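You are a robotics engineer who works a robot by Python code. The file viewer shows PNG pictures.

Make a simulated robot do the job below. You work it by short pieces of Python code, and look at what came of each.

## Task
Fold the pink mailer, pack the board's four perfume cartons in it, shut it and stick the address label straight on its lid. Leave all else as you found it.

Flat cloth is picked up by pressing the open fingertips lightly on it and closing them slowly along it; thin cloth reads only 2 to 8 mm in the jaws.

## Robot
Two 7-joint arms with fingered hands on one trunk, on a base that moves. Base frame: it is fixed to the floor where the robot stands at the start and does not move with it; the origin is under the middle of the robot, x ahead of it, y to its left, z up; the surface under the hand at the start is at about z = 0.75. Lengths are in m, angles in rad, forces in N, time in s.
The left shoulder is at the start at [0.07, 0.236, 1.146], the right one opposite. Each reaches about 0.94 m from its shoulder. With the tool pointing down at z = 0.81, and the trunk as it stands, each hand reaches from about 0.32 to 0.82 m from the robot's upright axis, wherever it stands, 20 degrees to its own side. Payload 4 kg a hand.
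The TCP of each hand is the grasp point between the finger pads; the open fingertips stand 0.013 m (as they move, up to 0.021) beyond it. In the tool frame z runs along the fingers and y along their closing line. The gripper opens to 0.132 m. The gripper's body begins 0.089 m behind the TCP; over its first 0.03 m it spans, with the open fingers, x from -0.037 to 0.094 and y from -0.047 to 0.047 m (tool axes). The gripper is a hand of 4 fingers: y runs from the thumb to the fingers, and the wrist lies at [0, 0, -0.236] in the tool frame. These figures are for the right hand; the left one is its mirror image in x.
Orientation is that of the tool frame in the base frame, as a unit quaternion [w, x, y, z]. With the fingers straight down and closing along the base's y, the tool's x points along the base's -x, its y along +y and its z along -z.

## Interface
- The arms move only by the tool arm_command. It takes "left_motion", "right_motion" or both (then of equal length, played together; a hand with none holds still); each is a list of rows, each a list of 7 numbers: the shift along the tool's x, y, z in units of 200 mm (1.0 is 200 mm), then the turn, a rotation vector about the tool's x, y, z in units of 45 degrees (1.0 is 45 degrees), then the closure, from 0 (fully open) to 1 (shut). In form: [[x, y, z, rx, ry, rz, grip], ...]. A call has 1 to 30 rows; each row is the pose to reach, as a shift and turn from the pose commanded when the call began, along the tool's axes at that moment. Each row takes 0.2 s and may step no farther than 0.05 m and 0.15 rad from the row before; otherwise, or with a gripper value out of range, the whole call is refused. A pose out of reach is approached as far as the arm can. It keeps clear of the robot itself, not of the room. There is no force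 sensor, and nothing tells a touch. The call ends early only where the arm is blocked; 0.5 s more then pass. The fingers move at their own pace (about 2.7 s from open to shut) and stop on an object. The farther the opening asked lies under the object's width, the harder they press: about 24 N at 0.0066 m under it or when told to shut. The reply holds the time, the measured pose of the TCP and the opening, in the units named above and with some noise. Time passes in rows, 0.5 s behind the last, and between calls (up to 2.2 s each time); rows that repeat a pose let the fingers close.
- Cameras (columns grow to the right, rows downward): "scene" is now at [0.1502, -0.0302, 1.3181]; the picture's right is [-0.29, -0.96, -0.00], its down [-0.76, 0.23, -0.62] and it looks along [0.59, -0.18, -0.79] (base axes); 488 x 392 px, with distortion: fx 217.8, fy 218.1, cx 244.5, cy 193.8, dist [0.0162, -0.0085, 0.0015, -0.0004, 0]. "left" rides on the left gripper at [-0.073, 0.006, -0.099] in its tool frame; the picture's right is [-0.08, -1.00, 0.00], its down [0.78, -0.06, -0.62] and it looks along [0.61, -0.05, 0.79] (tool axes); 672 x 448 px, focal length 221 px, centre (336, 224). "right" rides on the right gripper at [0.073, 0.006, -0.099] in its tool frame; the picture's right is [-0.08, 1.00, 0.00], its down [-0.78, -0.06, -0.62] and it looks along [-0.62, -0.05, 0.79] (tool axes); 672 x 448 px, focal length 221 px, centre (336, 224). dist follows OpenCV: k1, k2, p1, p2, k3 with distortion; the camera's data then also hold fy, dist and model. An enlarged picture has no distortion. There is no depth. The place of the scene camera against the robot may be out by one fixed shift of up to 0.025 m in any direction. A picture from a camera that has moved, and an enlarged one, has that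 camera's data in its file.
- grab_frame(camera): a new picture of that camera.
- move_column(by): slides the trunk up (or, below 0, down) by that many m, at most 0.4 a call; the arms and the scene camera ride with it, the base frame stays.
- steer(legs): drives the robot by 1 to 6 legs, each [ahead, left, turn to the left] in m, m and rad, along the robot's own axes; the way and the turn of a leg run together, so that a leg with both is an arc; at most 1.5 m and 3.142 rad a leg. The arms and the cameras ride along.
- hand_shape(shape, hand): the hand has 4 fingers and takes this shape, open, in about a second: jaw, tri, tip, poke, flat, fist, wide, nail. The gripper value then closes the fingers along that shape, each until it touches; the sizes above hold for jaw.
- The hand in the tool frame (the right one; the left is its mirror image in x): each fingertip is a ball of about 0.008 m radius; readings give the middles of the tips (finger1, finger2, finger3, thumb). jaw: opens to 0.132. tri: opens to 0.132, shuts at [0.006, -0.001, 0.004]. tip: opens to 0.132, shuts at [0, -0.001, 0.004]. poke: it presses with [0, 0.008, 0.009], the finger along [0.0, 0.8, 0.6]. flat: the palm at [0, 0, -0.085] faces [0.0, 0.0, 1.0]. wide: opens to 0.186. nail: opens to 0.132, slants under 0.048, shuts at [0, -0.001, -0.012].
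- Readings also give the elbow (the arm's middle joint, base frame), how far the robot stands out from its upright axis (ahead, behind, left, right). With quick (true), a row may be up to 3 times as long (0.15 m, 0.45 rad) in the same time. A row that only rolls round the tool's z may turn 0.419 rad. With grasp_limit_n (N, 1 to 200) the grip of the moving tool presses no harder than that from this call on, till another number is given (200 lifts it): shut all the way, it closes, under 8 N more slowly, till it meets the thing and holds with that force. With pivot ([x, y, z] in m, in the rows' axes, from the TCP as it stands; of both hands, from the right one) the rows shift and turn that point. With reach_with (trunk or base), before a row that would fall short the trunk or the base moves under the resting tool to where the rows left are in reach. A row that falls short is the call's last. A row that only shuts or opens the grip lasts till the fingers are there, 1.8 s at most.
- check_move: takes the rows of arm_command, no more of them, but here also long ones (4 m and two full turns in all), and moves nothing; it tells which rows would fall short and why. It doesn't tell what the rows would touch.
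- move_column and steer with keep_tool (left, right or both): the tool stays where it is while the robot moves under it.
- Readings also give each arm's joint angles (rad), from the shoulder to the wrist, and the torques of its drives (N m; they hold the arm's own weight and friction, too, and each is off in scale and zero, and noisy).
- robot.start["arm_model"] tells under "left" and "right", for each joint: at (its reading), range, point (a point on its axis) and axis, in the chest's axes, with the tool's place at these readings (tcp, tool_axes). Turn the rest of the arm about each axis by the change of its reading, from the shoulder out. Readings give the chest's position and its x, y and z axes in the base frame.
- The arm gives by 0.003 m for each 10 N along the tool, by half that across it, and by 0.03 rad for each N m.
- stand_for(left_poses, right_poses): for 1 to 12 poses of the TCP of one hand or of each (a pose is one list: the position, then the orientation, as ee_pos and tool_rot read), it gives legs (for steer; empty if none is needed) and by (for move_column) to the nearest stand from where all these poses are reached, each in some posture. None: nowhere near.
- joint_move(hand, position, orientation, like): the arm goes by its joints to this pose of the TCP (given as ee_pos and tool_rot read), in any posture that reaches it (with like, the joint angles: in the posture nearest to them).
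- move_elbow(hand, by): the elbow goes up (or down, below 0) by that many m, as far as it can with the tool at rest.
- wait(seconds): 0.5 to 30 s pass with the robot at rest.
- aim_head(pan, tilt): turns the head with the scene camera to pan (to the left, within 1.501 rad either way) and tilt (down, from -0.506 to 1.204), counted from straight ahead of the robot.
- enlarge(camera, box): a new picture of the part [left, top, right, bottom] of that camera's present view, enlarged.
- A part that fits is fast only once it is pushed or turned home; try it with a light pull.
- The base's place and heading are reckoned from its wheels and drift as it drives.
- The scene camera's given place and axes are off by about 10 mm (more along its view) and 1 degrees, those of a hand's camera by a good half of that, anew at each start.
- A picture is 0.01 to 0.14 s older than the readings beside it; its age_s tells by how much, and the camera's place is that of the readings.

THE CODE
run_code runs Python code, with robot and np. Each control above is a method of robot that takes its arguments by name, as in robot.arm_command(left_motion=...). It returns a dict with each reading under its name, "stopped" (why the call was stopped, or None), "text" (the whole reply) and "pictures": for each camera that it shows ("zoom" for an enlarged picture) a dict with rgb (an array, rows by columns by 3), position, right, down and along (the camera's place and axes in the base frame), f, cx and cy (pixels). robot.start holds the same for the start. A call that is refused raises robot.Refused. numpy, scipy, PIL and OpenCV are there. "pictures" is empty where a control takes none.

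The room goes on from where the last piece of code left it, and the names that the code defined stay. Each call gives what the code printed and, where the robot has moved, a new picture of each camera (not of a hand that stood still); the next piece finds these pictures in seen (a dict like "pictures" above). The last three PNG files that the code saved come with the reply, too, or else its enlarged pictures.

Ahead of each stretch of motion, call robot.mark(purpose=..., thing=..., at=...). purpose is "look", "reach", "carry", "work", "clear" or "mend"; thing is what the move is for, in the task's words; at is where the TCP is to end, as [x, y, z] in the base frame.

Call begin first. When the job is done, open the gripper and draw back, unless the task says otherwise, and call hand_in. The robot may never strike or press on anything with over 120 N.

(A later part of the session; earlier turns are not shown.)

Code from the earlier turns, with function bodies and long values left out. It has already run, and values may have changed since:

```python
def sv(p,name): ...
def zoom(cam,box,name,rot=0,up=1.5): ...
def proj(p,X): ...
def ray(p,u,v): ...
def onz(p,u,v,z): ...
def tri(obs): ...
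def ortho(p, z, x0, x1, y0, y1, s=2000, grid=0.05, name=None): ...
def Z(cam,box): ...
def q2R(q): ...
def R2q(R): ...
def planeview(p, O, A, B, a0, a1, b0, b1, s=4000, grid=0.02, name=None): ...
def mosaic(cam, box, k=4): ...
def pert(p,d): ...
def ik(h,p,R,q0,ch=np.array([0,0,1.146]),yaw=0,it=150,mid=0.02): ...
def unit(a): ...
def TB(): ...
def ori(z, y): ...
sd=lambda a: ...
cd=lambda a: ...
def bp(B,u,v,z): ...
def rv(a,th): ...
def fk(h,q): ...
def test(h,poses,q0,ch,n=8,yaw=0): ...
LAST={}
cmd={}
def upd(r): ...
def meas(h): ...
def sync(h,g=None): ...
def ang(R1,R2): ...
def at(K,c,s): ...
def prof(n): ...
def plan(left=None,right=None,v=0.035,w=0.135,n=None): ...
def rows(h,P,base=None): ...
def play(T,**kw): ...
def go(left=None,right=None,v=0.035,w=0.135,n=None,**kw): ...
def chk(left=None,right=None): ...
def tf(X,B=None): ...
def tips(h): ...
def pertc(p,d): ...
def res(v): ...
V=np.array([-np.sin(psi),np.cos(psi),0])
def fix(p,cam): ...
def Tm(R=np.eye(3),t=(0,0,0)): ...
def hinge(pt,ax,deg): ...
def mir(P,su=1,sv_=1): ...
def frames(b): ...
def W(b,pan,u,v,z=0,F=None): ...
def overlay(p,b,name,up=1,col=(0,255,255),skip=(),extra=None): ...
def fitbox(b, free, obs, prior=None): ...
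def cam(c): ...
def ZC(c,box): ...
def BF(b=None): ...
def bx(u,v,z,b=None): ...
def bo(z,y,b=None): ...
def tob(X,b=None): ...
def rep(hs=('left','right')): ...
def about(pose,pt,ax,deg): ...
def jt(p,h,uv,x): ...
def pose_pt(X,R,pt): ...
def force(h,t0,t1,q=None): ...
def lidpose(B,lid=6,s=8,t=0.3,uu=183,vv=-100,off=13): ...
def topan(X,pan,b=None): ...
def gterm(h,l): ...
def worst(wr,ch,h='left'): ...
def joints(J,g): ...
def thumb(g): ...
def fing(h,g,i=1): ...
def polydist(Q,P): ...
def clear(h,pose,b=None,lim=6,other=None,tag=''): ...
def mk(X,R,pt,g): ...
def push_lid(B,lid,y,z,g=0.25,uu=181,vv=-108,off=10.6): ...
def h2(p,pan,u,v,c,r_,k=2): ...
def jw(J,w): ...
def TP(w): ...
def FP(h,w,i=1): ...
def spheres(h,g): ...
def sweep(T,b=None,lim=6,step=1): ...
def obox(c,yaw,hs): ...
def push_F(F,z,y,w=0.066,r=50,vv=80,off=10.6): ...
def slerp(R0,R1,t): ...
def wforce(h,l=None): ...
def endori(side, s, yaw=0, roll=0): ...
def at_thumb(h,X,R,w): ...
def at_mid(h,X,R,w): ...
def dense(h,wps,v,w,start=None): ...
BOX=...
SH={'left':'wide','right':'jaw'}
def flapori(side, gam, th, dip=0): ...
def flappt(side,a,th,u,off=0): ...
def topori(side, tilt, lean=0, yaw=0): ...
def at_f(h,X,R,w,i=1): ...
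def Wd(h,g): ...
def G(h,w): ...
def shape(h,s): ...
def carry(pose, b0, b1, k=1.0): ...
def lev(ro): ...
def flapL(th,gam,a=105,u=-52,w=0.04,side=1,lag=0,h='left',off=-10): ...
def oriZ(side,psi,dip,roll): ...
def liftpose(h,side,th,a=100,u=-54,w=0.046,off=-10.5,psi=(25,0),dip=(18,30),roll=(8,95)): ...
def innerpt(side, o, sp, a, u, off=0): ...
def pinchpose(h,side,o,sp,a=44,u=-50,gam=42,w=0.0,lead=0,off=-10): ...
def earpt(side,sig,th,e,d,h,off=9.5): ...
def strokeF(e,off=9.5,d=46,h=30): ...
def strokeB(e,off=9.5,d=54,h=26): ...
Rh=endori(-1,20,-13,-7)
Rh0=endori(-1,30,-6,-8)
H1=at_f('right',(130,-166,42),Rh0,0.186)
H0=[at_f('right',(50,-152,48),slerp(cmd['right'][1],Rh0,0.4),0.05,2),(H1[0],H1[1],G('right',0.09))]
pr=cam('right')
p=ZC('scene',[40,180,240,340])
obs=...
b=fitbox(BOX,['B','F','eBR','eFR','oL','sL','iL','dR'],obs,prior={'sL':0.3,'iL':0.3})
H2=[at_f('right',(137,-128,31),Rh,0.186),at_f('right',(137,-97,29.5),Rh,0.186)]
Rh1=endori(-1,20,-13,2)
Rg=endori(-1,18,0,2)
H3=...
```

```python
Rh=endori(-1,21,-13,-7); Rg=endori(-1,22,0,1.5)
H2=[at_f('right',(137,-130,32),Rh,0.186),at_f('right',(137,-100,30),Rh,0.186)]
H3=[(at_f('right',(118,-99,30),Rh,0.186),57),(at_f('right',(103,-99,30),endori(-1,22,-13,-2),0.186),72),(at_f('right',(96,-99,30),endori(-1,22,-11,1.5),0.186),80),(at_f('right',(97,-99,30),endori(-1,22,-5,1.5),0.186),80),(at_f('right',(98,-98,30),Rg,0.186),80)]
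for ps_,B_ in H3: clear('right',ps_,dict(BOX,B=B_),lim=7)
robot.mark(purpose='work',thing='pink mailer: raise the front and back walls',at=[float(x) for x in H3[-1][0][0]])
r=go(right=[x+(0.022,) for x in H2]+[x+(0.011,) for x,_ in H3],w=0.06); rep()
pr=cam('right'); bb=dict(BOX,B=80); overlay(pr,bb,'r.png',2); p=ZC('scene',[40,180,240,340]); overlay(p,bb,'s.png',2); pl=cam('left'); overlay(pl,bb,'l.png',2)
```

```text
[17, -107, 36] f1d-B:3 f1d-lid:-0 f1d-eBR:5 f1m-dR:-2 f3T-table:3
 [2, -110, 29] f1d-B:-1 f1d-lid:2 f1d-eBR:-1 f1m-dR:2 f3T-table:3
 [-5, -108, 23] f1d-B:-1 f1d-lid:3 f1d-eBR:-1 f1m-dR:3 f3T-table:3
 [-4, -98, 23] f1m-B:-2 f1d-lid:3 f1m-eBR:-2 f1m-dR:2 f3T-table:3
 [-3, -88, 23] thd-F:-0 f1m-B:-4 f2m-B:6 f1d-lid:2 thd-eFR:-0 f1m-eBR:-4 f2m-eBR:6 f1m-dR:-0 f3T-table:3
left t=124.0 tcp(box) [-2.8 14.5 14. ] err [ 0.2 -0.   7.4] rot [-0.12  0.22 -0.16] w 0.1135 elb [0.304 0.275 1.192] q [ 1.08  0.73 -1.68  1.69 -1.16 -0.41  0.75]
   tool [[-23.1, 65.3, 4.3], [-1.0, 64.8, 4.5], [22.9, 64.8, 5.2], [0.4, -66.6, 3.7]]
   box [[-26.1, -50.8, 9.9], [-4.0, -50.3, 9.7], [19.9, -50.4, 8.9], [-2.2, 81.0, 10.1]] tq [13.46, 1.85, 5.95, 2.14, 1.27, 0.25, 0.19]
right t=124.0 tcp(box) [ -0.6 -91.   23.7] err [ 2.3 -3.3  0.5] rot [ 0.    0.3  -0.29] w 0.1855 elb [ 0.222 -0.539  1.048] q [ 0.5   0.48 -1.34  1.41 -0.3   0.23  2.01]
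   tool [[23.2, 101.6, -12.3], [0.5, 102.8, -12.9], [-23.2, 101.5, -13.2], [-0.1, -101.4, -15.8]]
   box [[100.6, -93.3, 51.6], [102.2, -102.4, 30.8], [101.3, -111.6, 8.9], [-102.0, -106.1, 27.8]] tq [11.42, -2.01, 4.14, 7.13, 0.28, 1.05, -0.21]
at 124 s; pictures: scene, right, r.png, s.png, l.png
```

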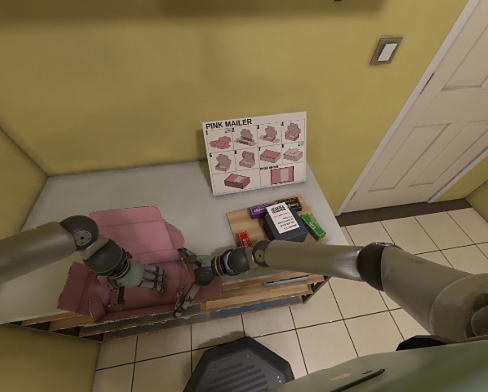

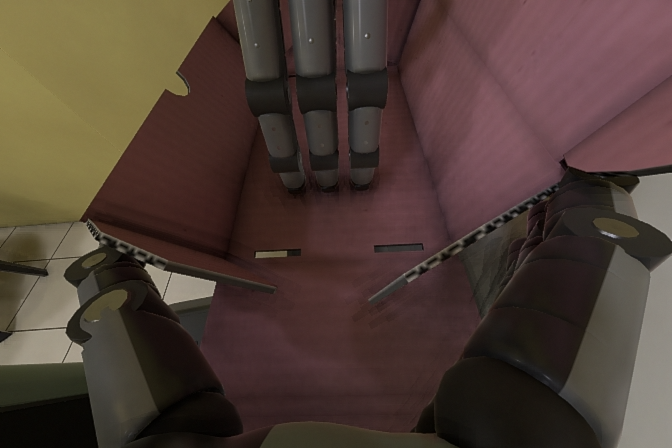

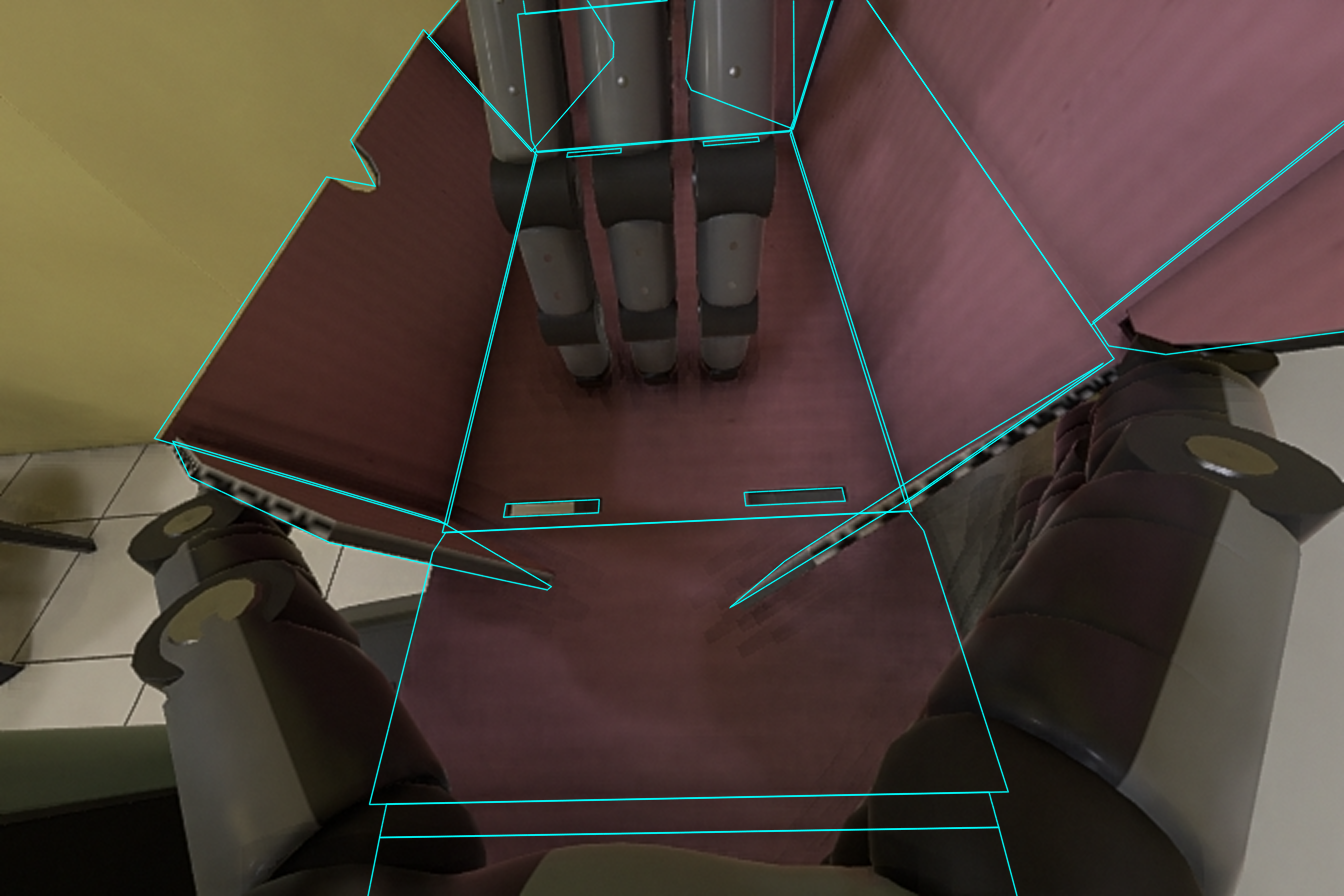

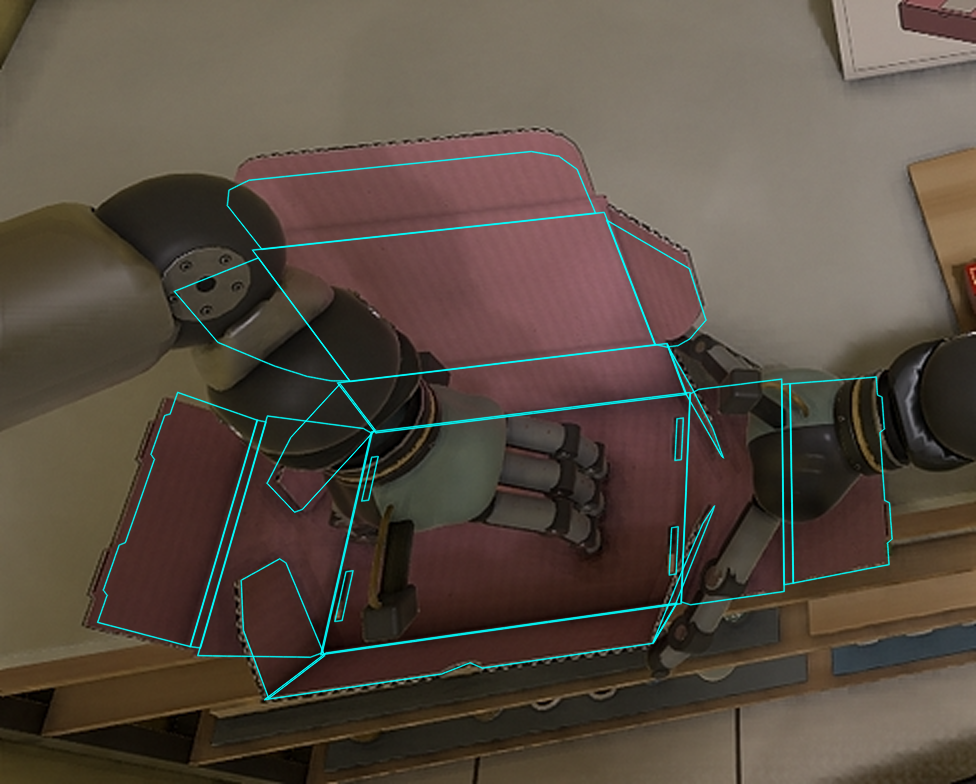

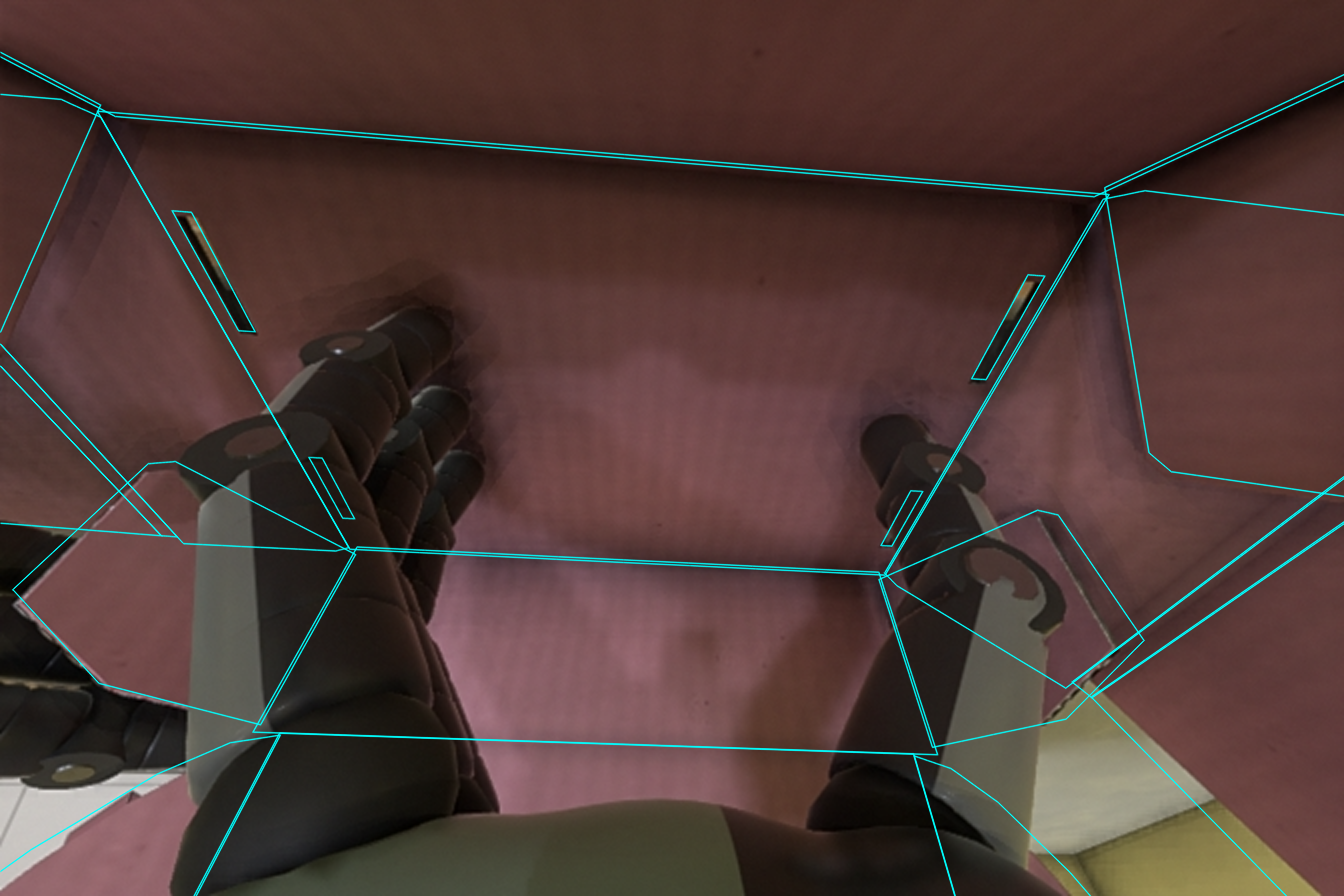

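```python
def rollpose(h,side,o,sp,tilt,w,a=38,u=-6,off=10.0,lean=0):
    return at_f(h,innerpt(side,o,sp,a,u,-off),topori(side,tilt,lean),w)
bb=dict(BOX,B=73,F=69,oL=38,sL=17,iL=17,eBL=68,eFL=70)
Lout=[(cmd['left'][0]+[0,0,0.03],cmd['left'][1],G('left',0.10)),at_f('left',(-6,40,115),topori(1,12),0.06),at_f('left',(-6,165,128),topori(1,42),0.035),at_f('left',(-6,212,100),topori(1,58),0.035),rollpose('left',1,38,34,60,0.035,off=20)]
T=plan(left=Lout); sweep(T,bb,lim=9)
ROLL=[(38,34,60,.035),(55,35,58,.035),(72,37,55,.04),(84,44,52,.048),(90,60,46,.054),(90,75,41,.054),(90,90,35,.053),(90,105,28,.049),(90,120,20,.042),(90,145,10,.031),(90,165,4,.018),(90,180,0,.008)]
ch0=np.array(LAST['chest position']); q=LAST['left_joint angles']
for ps_ in Lout:
    q,e1,e2,P=ik('left',ps_[0],ps_[1],q,ch=ch0); print(np.round(q,2),round(e1,3),worst(P[4],ch0),'wrist V %.3f %.3f'%(P[4]@V,P[5]@V))
for o,sp,t,w in ROLL:
    ps_=rollpose('left',1,o,sp,t,w); up=o>72
    clear('left',ps_,dict(bb,oL=o,sL=sp/2,iL=sp/2,B=89 if up else 73,F=89 if up else 69,eBL=max(o,68),eFL=max(o,70)),lim=7,tag='o%d sp%d'%(o,sp))
chk(left=Lout+[rollpose('left',1,*x) for x in ROLL]);
```

```text
L0 [-3, 14, 16] f1T-base:3 f2T-base:3 f3T-base:3 thT-base:3 f1T-table:5 f2T-table:5 f3T-table:5 thT-table:5
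L1 [-3, 14, 36] 
L2 [-4, 29, 54] 
L3 [-4, 44, 72] 
L4 [-5, 60, 90] 
L5 [-6, 75, 108] 
L6 [-6, 99, 113] 
L7 [-6, 126, 113] thm-iL:-0
L8 [-6, 152, 114] thT-iL:-9
L9 [-6, 179, 114] 
L10 [-6, 201, 104] f1T-iL:6 f2T-iL:9 f3T-iL:8
L11 [-6, 220, 89] 
L12 [-6, 220, 68] 
L13 [-6, 210, 55] 
[ 1.25  0.72 -1.87  1.75 -1.11 -0.32  0.85] 0.0 (np.float64(0.452), 0.353) wrist V 0.108 0.092
[ 1.32  1.05 -1.74  1.84 -1.11 -0.05  0.61] 0.0 (np.float64(0.433), 0.404) wrist V 0.225 0.205
[ 1.28  1.11 -1.84  1.22 -1.02  0.78  0.  ] 0.0 (np.float64(0.552), 0.412) wrist V 0.419 0.423
[ 1.15  0.88 -2.27  0.68 -0.25  1.51  0.38] 0.0 (np.float64(0.613), 0.398) wrist V 0.474 0.508
[ 1.03  0.82 -2.19  0.6  -0.07  1.53  0.52] 0.0 (np.float64(0.619), 0.391) wrist V 0.462 0.492
o38 sp34 [-6, 200, 58] f1d-iL:-1 f2d-iL:-1 f3d-iL:-1
o55 sp35 [-6, 174, 77] f1T-iL:1 f2T-iL:1 f3T-iL:1
o72 sp37 [-6, 145, 86] f1T-iL:1 f2T-iL:1 f3T-iL:1
o84 sp44 [-6, 121, 83] f1T-iL:2 f2T-iL:2 f3T-iL:2
o90 sp60 [-6, 105, 75] f1T-iL:2 f2T-iL:2 f3T-iL:2
o90 sp75 [-6, 100, 69] f1T-iL:2 f2T-iL:2 f3T-iL:2
o90 sp90 [-6, 97, 63] thT-oL:7 f1T-iL:2 f2T-iL:2 f3T-iL:2
o90 sp105 [-6, 95, 57] thT-oL:6 f1T-iL:2 f2T-iL:2 f3T-iL:2
o90 sp120 [-6, 94, 52] thT-eFL:7 thT-oL:4 f1T-iL:2 f2T-iL:2 f3T-iL:2
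o90 sp145 [-6, 96, 41] thT-eFL:6 thT-oL:3 f1T-iL:2 f2T-iL:2 f3T-iL:2
o90 sp165 [-6, 100, 35] thT-eFL:4 thT-oL:1 f1T-iL:1 f2T-iL:1 f3T-iL:1
o90 sp180 [-6, 104, 31] f1T-eFL:4 f2T-eFL:4 thT-eFL:3 f3T-eBL:4 thT-oL:0 f1T-iL:1 f2T-iL:1 f3T-iL:1 thT-iL:6
every row is in reach
left fingertips at the last pose, as now bent (base frame): [[0.406, 0.072, 0.779], [0.428, 0.069, 0.778], [0.451, 0.066, 0.778], [0.448, 0.2, 0.779]]
at 124 s; pictures: scene
```

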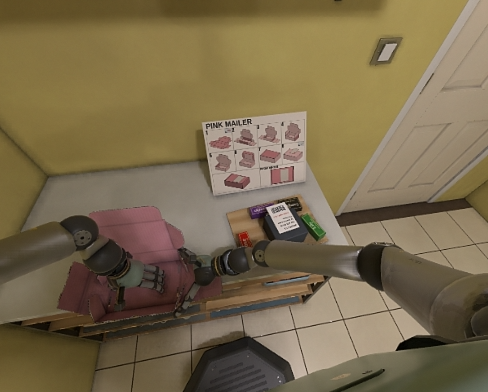

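```python
Lout=[(cmd['left'][0]+[0,0,0.03],cmd['left'][1],G('left',0.10)),at_f('left',(-6,50,126),topori(1,5),0.06),at_f('left',(-6,150,133),topori(1,18),0.035),at_f('left',(-6,203,120),topori(1,35),0.035),at_f('left',(-6,205,96),topori(1,45),0.035),rollpose('left',1,38,34,48,0.035,a=45,off=18)]
T=plan(left=Lout); sweep(T,bb,lim=9)
q=LAST['left_joint angles']
for ps_ in Lout:
    q,e1,e2,P=ik('left',ps_[0],ps_[1],q,ch=ch0); print(np.round(q,2),round(e1,3),worst(P[4],ch0),'wrist V %.3f %.3f'%(P[4]@V,P[5]@V))
for o,sp,t,w,a in [(38,34,48,.035,45),(55,35,48,.035,44),(72,37,48,.04,42)]:
    clear('left',rollpose('left',1,o,sp,t,w,a=a),dict(bb,oL=o,sL=sp/2,iL=sp/2),lim=7)
print(tob(cmd['right'][0]))
def grip(w,s=96,u=0,z=31,R=None):
    R=Rg if R is None else R; return at_mid('right',(u,-s,z),R,w)
for w,B_,F_ in ((0.176,74,70),(0.16,82,80),(0.143,90,90)): clear('right',grip(w,93,2,29),dict(BOX,B=B_,F=F_),lim=6)
```

```text
L0 [-3, 14, 17] f1T-base:4 f2T-base:4 f3T-base:4 thT-base:4 f1T-table:6 f2T-table:6 f3T-table:6 thT-table:6
L1 [-3, 15, 37] 
L2 [-4, 34, 60] 
L3 [-5, 52, 83] 
L4 [-5, 71, 107] 
L5 [-6, 91, 128] 
L6 [-6, 126, 129] 
L7 [-6, 161, 130] thT-iL:8
L8 [-6, 189, 124] 
L9 [-6, 212, 115] 
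L10 [-6, 227, 101] 
L11 [-6, 225, 79] 
L12 [-6, 214, 66] f1d-iL:3 f2d-iL:4 f3d-iL:4
[ 1.25  0.72 -1.87  1.75 -1.11 -0.32  0.85] 0.0 (np.float64(0.452), 0.353) wrist V 0.108 0.092
[ 1.45  1.   -1.86  1.9  -1.16 -0.12  0.72] 0.0 (np.float64(0.42), 0.401) wrist V 0.200 0.187
[ 1.32  1.19 -1.69  1.64 -1.14  0.19  0.29] 0.0 (np.float64(0.477), 0.417) wrist V 0.337 0.326
[ 1.32  1.11 -1.87  1.18 -1.07  0.7  -0.05] 0.0 (np.float64(0.558), 0.412) wrist V 0.433 0.440
[ 1.27  0.96 -2.09  0.91 -0.9   1.08 -0.08] 0.0 (np.float64(0.593), 0.402) wrist V 0.449 0.471
[ 1.22  0.92 -2.1   0.85 -0.81  1.15 -0.04] 0.0 (np.float64(0.598), 0.398) wrist V 0.443 0.467
 [-6, 206, 68] f1d-iL:-5 f2d-iL:-4 f3d-iL:-4
 [-6, 177, 87] f1T-iL:1 f2T-iL:1 f3T-iL:1
 [-6, 146, 92] f1T-iL:1 f2T-iL:1 f3T-iL:1
[ -2.97024453 -87.79213173  23.23175461]
 [2, -84, 26] thd-F:-4 f1m-B:-8 f2m-B:-1 f1d-lid:-6 thd-eFR:-4 f1m-eBR:-7 f2m-eBR:-1 f1m-dR:-7 f3T-table:4
 [2, -89, 27] thd-F:-4 f1m-B:-8 f2d-B:-0 f1d-lid:-3 thd-eFR:-4 f1m-eBR:-7 f2d-eBR:-0 f1m-dR:-4 f3T-table:4
 [2, -94, 29] thd-F:-4 f1m-B:-5 f2d-B:-1 f3d-B:2 f1d-lid:-1 thd-eFR:-4 f1m-eBR:-5 f2d-eBR:-1 f3d-eBR:2 f1d-dR:-1 f3T-table:4
at 124 s; pictures: none, as the robot has not moved
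```

```python
g1=grip(0.179,96,3,29)
robot.mark(purpose='work',thing='pink mailer: hold the front and back walls',at=[float(x) for x in g1[0]])
r=go(right=[g1],v=0.005)
robot.mark(purpose='reach',thing='pink mailer: left side flap',at=[float(x) for x in Lout[-1][0]])
r=go(left=Lout[:3]+[x+(0.025,) for x in Lout[3:]]); rep()
pr=cam('right'); overlay(pr,bb,'r.png',2); p=ZC('scene',[40,180,240,340]); overlay(p,bb,'s.png',2); pl=cam('left'); overlay(pl,bb,'l.png',2)
```

```text
left t=128.7 tcp(box) [ -7.3 214.7  65.3] err [-1.2  1.  -0.6] rot [0.05 0.22 0.07] w 0.0352 elb [0.278 0.313 1.21 ] q [ 1.13  0.86 -1.91  0.69 -1.17  1.1  -0.35]
   tool [[-23.2, 24.8, 5.1], [0.2, 24.6, 4.8], [23.5, 26.2, 6.0], [-0.2, -27.2, 4.2]]
   box [[-30.4, 194.3, 80.4], [-7.0, 194.7, 80.4], [16.3, 192.8, 80.6], [-7.6, 229.8, 42.3]] tq [19.37, 8.05, 5.91, -0.96, -0.52, 0.83, 0.28]
right t=128.7 tcp(box) [  4.3 -85.3  25.2] err [1.4 1.2 0. ] rot [-0.3   0.35  0.33] w 0.1719 elb [ 0.223 -0.536  1.044] q [ 0.51  0.48 -1.34  1.41 -0.31  0.23  2.02]
   tool [[23.4, 92.8, -8.3], [0.4, 95.2, -8.6], [-23.5, 94.9, -8.5], [0.3, -98.0, -11.1]]
   box [[96.7, -82.7, 51.5], [99.6, -91.6, 30.4], [99.8, -100.6, 8.3], [-93.6, -96.9, 28.1]] tq [13.44, 0.25, 5.2, 6.5, 0.9, 0.83, -0.13]
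at 129 s; pictures: scene, right, left, r.png, s.png, l.png
```

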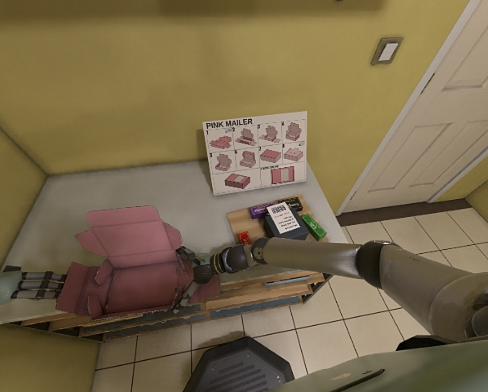

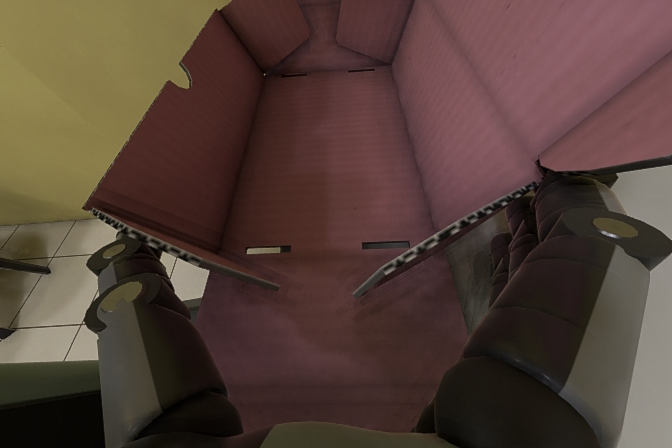

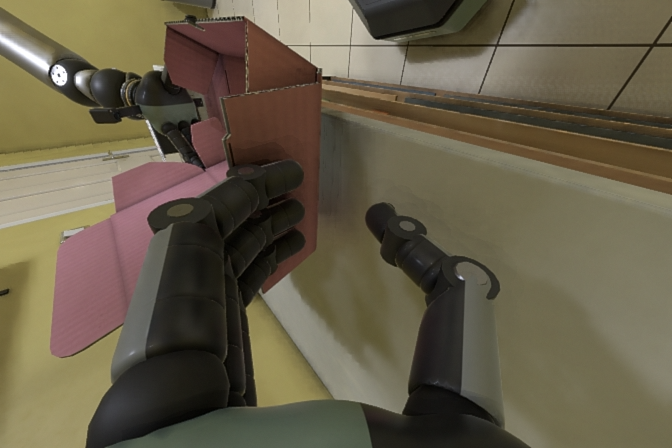

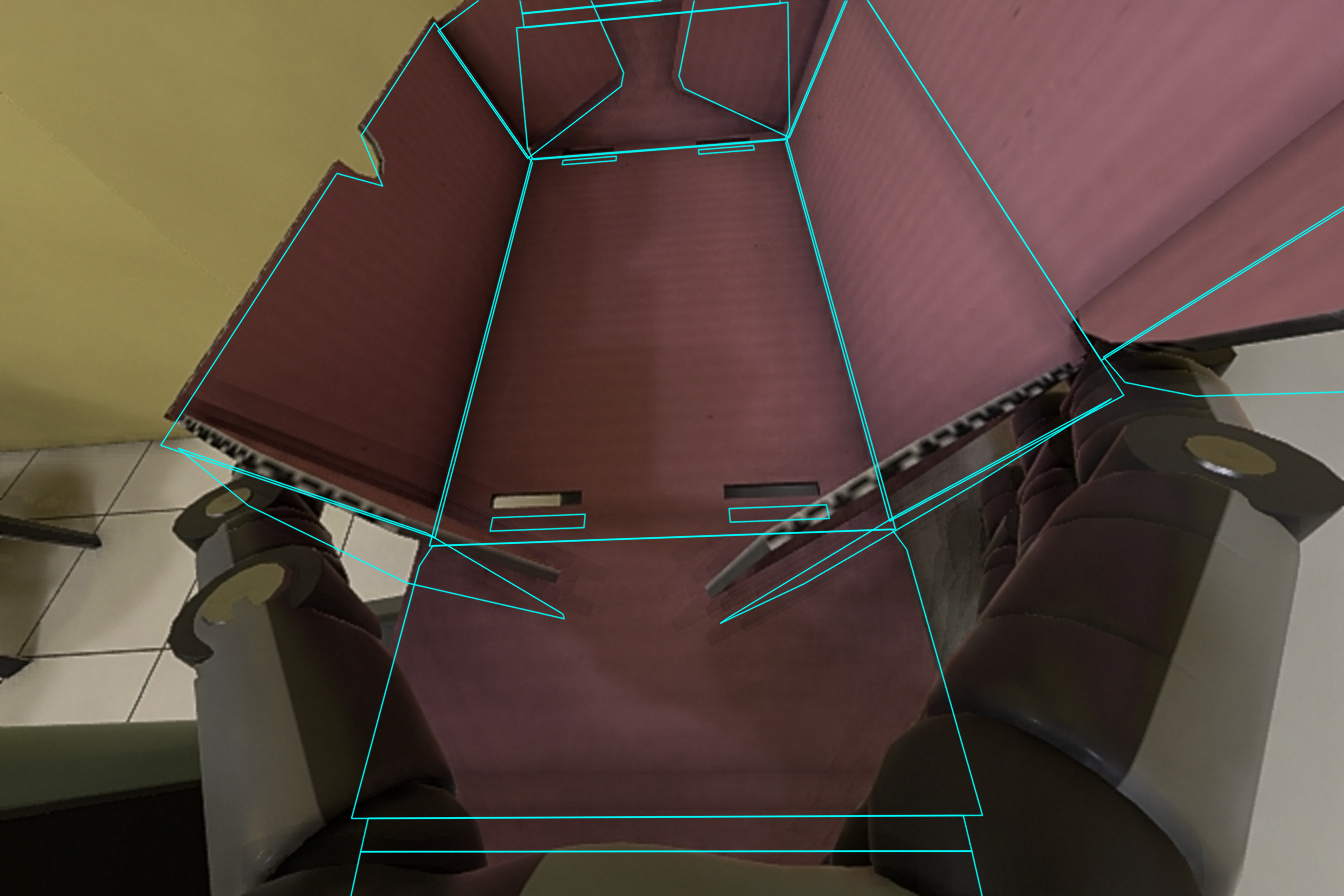

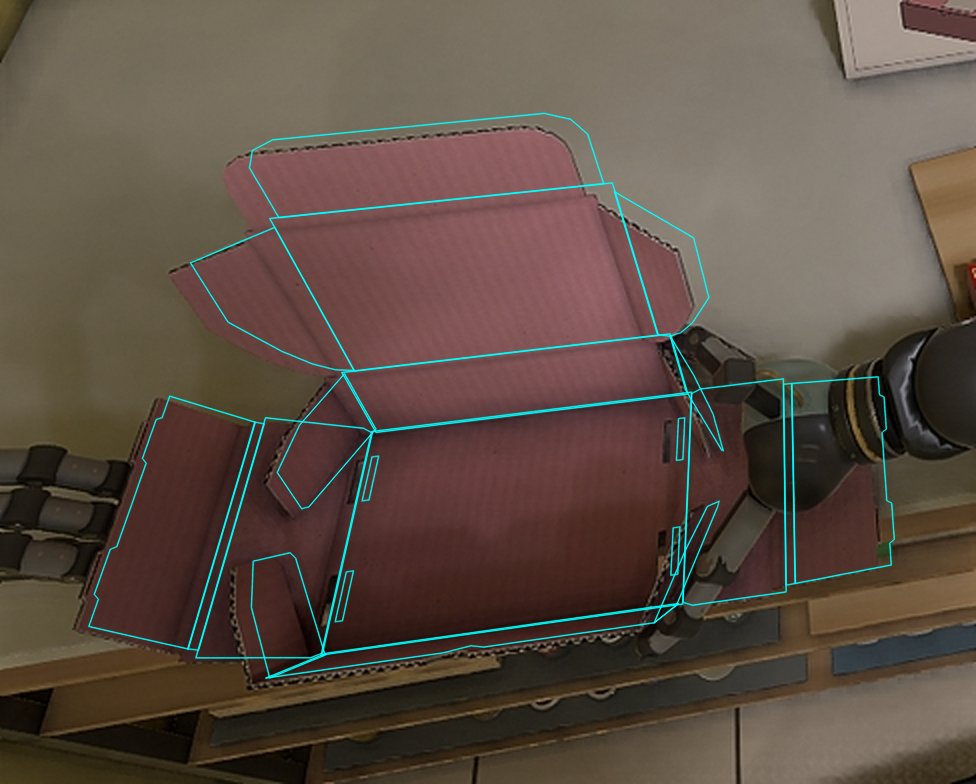

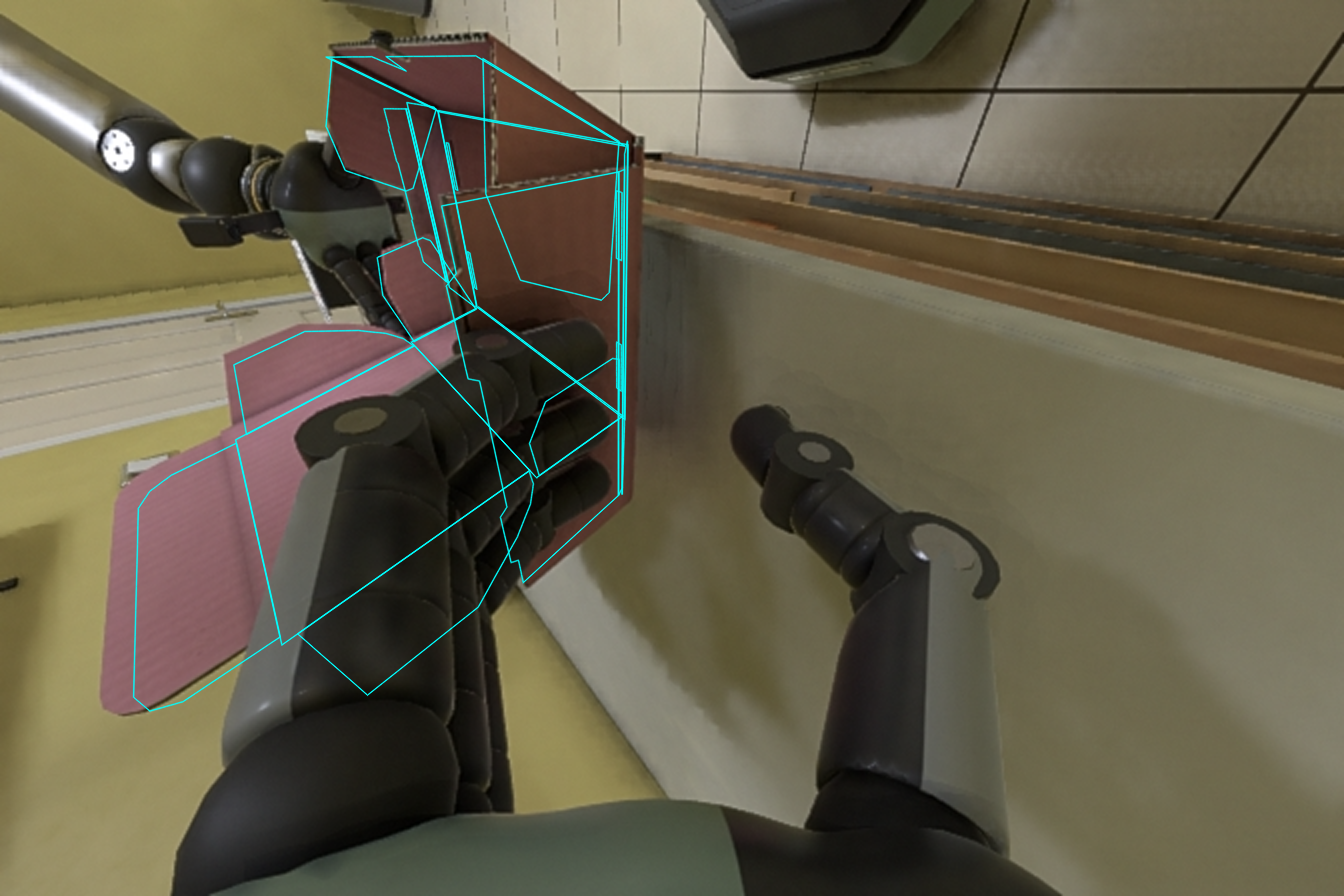

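```python
obs=[h2(pr,'base',-51,-99.7,493,494),h2(pr,'base',-22,-99.7,581,490),h2(pr,'base',-22,-104,581,504),h2(pr,'base',-51,-104,491,508),h2(pr,'base',22,-99.7,724,485),h2(pr,'base',51,-99.7,818,482),h2(pr,'base',22,-104,725,499),h2(pr,'base',22,104,695,141),h2(pr,'base',-51,104,564,151),
h2(pr,'F',-132,-105.3,165,417),h2(pr,'F',-132,105.3,433,17),h2(pr,'eFR',-76,-170,559,576),h2(pr,'eBR',76,-170,708,592),h2(pr,'B',131.5,-97.5,1073,322),h2(pr,'eFL',-76,170,622,70),h2(pr,'eBL',76,170,674,72),
h2(p,'iL',63.3,239.2,157,398),h2(p,'iL',-63.3,239.2,74,629),h2(p,'lid',266,-97.5,597,196),h2(p,'dL',240,151.5,168,272),h2(p,'oL',-70.5,172.2,181,662),h2(pl,'iL',-63.3,239.2,444,195),h2(pl,'oL',-70.5,172.2,643,138),h2(pl,'F',-132,105.3,488,35)]
b=fitbox(bb,['u','v','yaw','B','F','eBR','eFR','eBL','eFL','oL','sL','iL'],obs,prior={'sL':0.3,'iL':0.3}); BOX.update(b); rep()
```

```text
{'u': -170.5, 'v': -62.9, 'yaw': -1.5, 'B': 74.6, 'F': 66.7, 'eBR': 61.2, 'eFR': 63.9, 'eBL': 66.4, 'eFL': 83.3, 'oL': 37.8, 'sL': 18.7, 'iL': 18.0} res [0.7 1.2 0.4 0.2 0.6 0.8 0.9 0.9 2.1 2.  2.1 0.8 1.8 4.4 0.5 0.  1.2 1.9
 2.1 1.3 1.  0.7 4.6 1.4]
left t=128.7 tcp(box) [ -4.5 207.1  65.3] err [-1.2  1.  -0.6] rot [0.05 0.22 0.07] w 0.0352 elb [0.278 0.313 1.21 ] q [ 1.13  0.86 -1.91  0.69 -1.17  1.1  -0.35]
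   tool [[-23.2, 24.8, 5.1], [0.2, 24.6, 4.8], [23.5, 26.2, 6.0], [-0.2, -27.2, 4.2]]
   box [[-27.8, 186.8, 80.4], [-4.4, 187.1, 80.4], [18.9, 185.0, 80.6], [-4.8, 222.2, 42.3]] tq [19.37, 8.05, 5.91, -0.96, -0.52, 0.83, 0.28]
right t=128.7 tcp(box) [  5.5 -92.9  25.2] err [1.4 1.2 0. ] rot [-0.3   0.35  0.33] w 0.1719 elb [ 0.223 -0.536  1.044] q [ 0.51  0.48 -1.34  1.41 -0.31  0.23  2.02]
   tool [[23.4, 92.8, -8.3], [0.4, 95.2, -8.6], [-23.5, 94.9, -8.5], [0.3, -98.0, -11.1]]
   box [[97.8, -90.8, 51.5], [100.7, -99.8, 30.4], [100.8, -108.8, 8.3], [-92.5, -104.1, 28.1]] tq [13.44, 0.25, 5.2, 6.5, 0.9, 0.83, -0.13]
at 129 s; pictures: none, as the robot has not moved
```

```python
P1=[rollpose('left',1,o,sp,t,w,a=a)+(0.014,) for o,sp,t,w,a in [(42,36,48,.035,45),(55,36,48,.036,44),(65,37,48,.04,43),(75,39,48,.044,42)]]
robot.mark(purpose='work',thing='pink mailer: raise the left side wall',at=[float(x) for x in P1[-1][0]])
r=go(left=P1); rep()
bb=dict(BOX,oL=74,sL=20,iL=20,eBL=82,eFL=85)
pr=cam('right'); overlay(pr,bb,'r.png',2); p=ZC('scene',[40,180,240,340]); overlay(p,bb,'s.png',2); pl=cam('left'); overlay(pl,bb,'l.png',2)
```

```text
left t=130.5 tcp(box) [ -6.5 141.3  91.6] err [-0.4  1.3  0.3] rot [-0.05  0.11 -0.18] w 0.0432 elb [0.223 0.357 1.22 ] q [ 1.    1.06 -1.5   1.18 -1.13  0.75 -0.09]
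   tool [[-23.3, 29.7, 4.8], [0.5, 28.7, 5.0], [22.7, 30.0, 4.3], [0.2, -30.8, 4.4]]
   box [[-29.8, 117.9, 110.5], [-6.0, 118.4, 109.6], [16.2, 118.0, 111.0], [-6.2, 158.6, 65.8]] tq [17.11, 9.88, 9.14, 1.66, -0.07, 1.03, 0.18]
right t=130.5 tcp(box) [  5.7 -93.   25.2] err [1.6 1.1 0. ] rot [-0.11  0.27  0.18] w 0.1718 elb [ 0.223 -0.536  1.044] q [ 0.51  0.48 -1.34  1.41 -0.31  0.23  2.02]
   tool [[23.4, 92.8, -8.3], [0.4, 95.2, -8.6], [-23.5, 94.9, -8.5], [0.3, -98.0, -11.1]]
   box [[98.0, -91.2, 51.7], [100.9, -100.2, 30.5], [101.0, -109.1, 8.3], [-92.3, -103.9, 27.9]] tq [12.81, -0.29, 5.37, 6.57, 0.95, 0.86, -0.12]
at 131 s; pictures: scene, left, r.png, s.png, l.png
```

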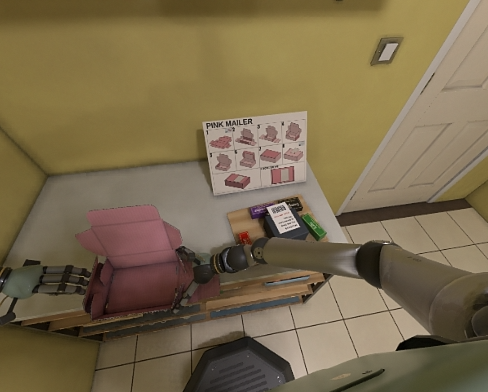

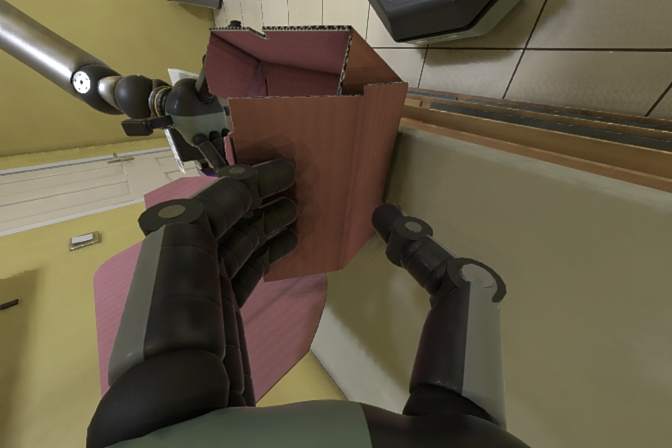

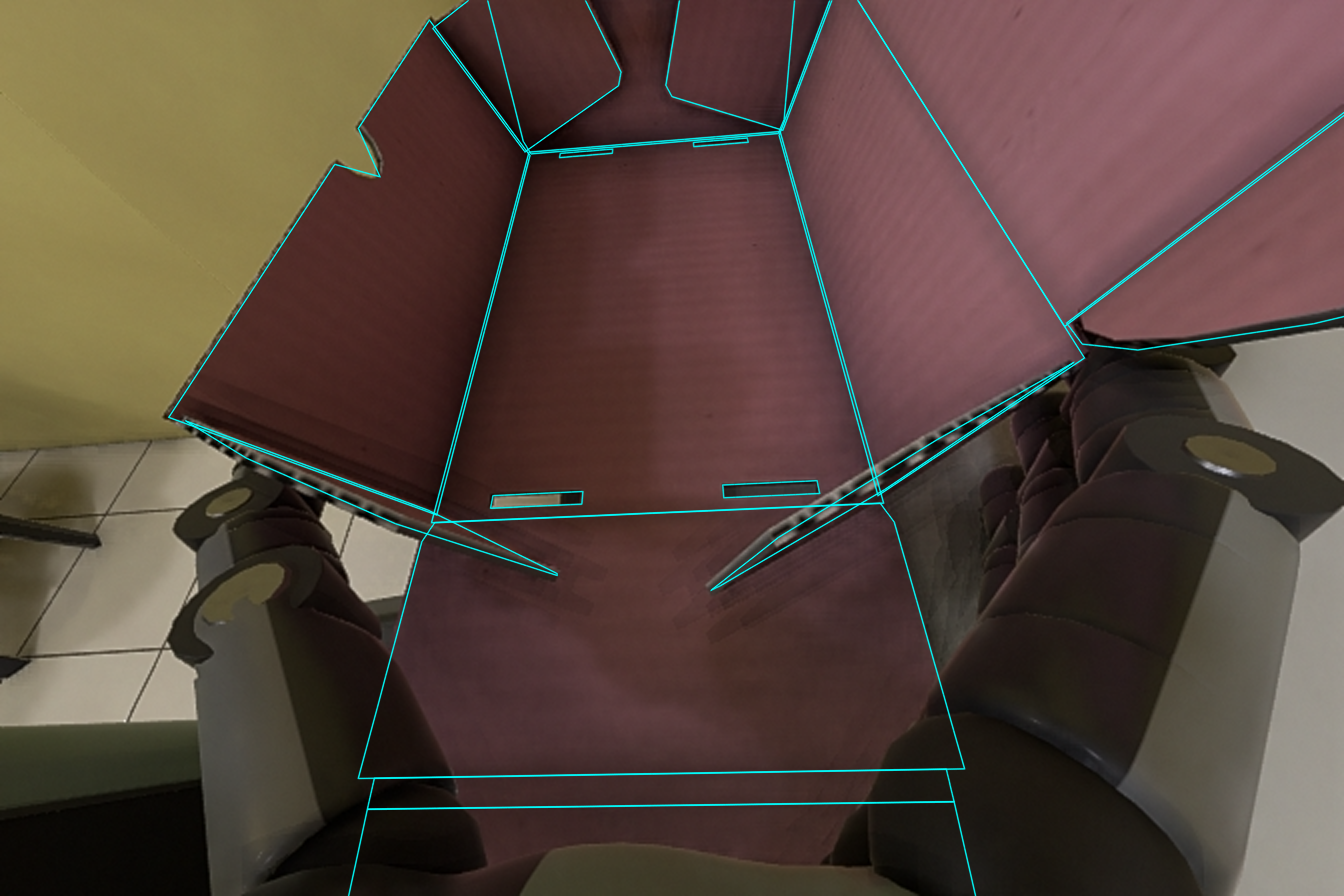

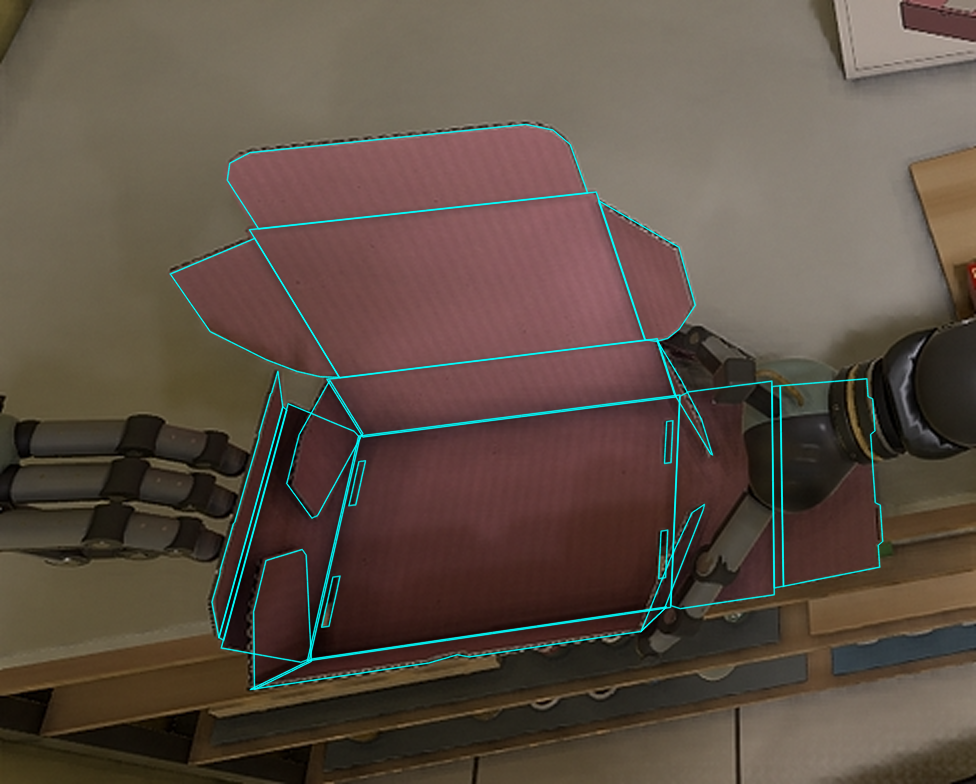

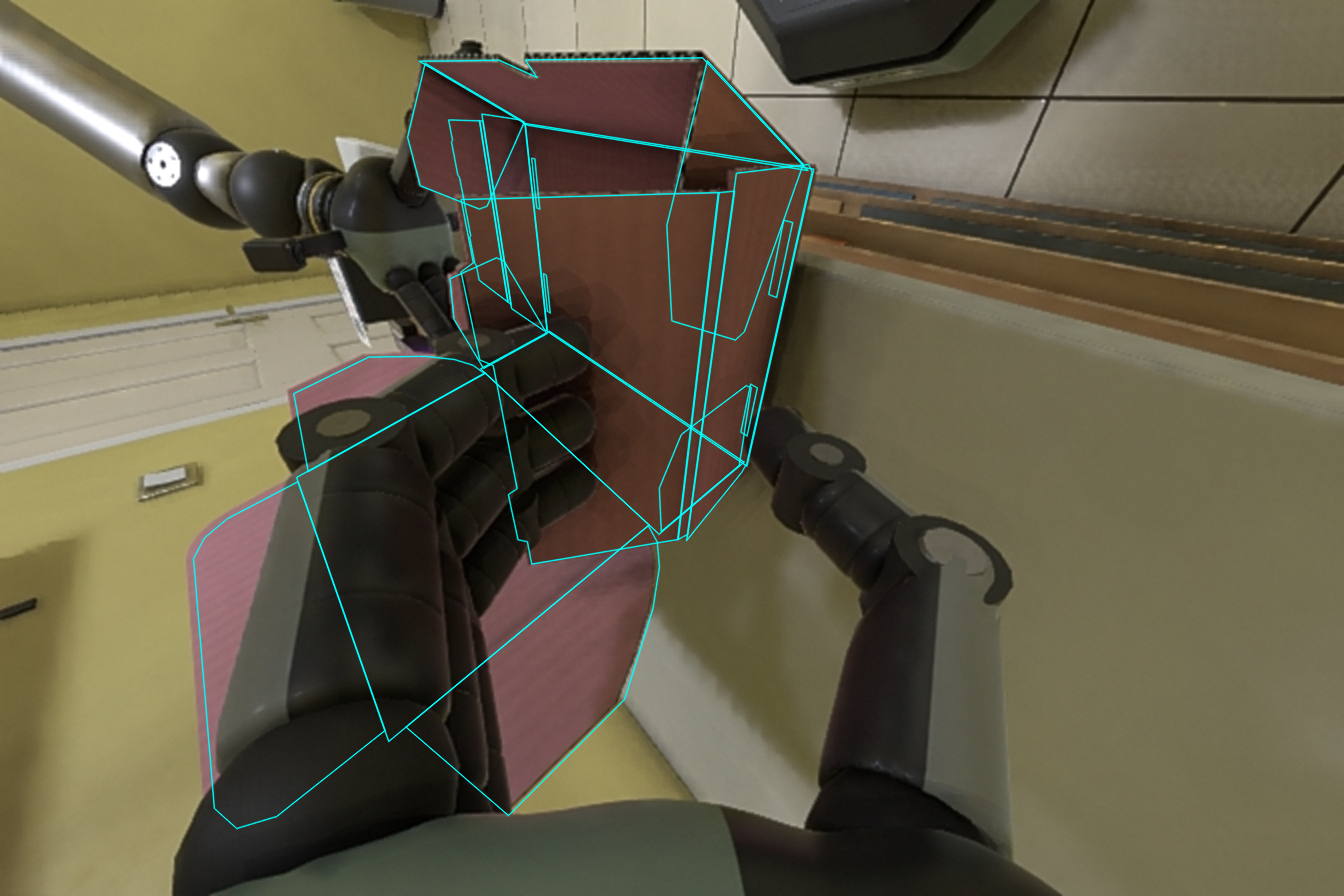

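```python
gs=[grip(0.163,102,1.5,29.5),grip(0.146,101,0,30)]
robot.mark(purpose='work',thing='pink mailer: bring the front and back walls upright',at=[float(x) for x in gs[-1][0]])
r=go(right=gs,n=6); rep()
```

```text
left t=133.1 tcp(box) [ -6.4 141.2  91.9] err [-0.4  1.2  0.6] rot [-0.15  0.06 -0.28] w 0.0437 elb [0.224 0.355 1.22 ] q [ 1.    1.06 -1.5   1.17 -1.13  0.75 -0.09]
   tool [[-23.3, 29.7, 4.8], [-0.5, 30.1, 5.1], [22.7, 30.0, 4.3], [0.2, -30.8, 4.4]]
   box [[-29.8, 117.9, 110.8], [-7.0, 117.3, 110.9], [16.2, 117.9, 111.4], [-6.2, 158.5, 66.0]] tq [17.74, 9.31, 8.73, 1.14, -0.16, 0.93, 0.27]
right t=133.1 tcp(box) [   2.6 -101.6   31.6] err [ 2.6 -0.5  1.5] rot [-0.23  0.42  0.38] w 0.1594 elb [ 0.223 -0.547  1.049] q [ 0.52  0.51 -1.35  1.44 -0.3   0.23  2.03]
   tool [[23.1, 80.8, 0.3], [0.0, 80.5, 0.4], [-23.3, 80.7, -0.5], [0.1, -80.8, -0.3]]
   box [[82.9, -91.8, 54.1], [83.1, -100.4, 32.7], [83.7, -110.1, 11.5], [-78.2, -102.7, 30.6]] tq [12.42, 1.09, 4.79, 5.82, 0.65, 0.64, -0.09]
at 133 s; pictures: scene, right
```

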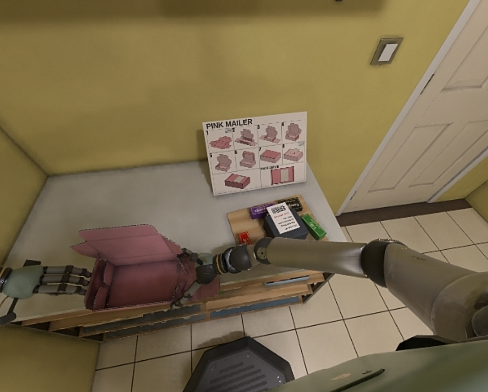

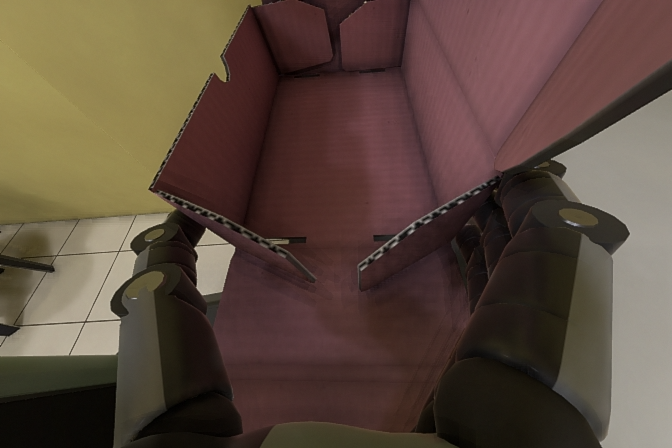

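```python
bb=dict(BOX,oL=74,sL=20,iL=20,eBL=88,eFL=88,F=89,B=89)
pr=cam('right'); overlay(pr,bb,'r.png',2); p=ZC('scene',[40,180,240,340]); overlay(p,bb,'s.png',2); pl=cam('left'); overlay(pl,bb,'l.png',2)
```

```text
at 134 s; pictures: r.png, s.png, l.png
```

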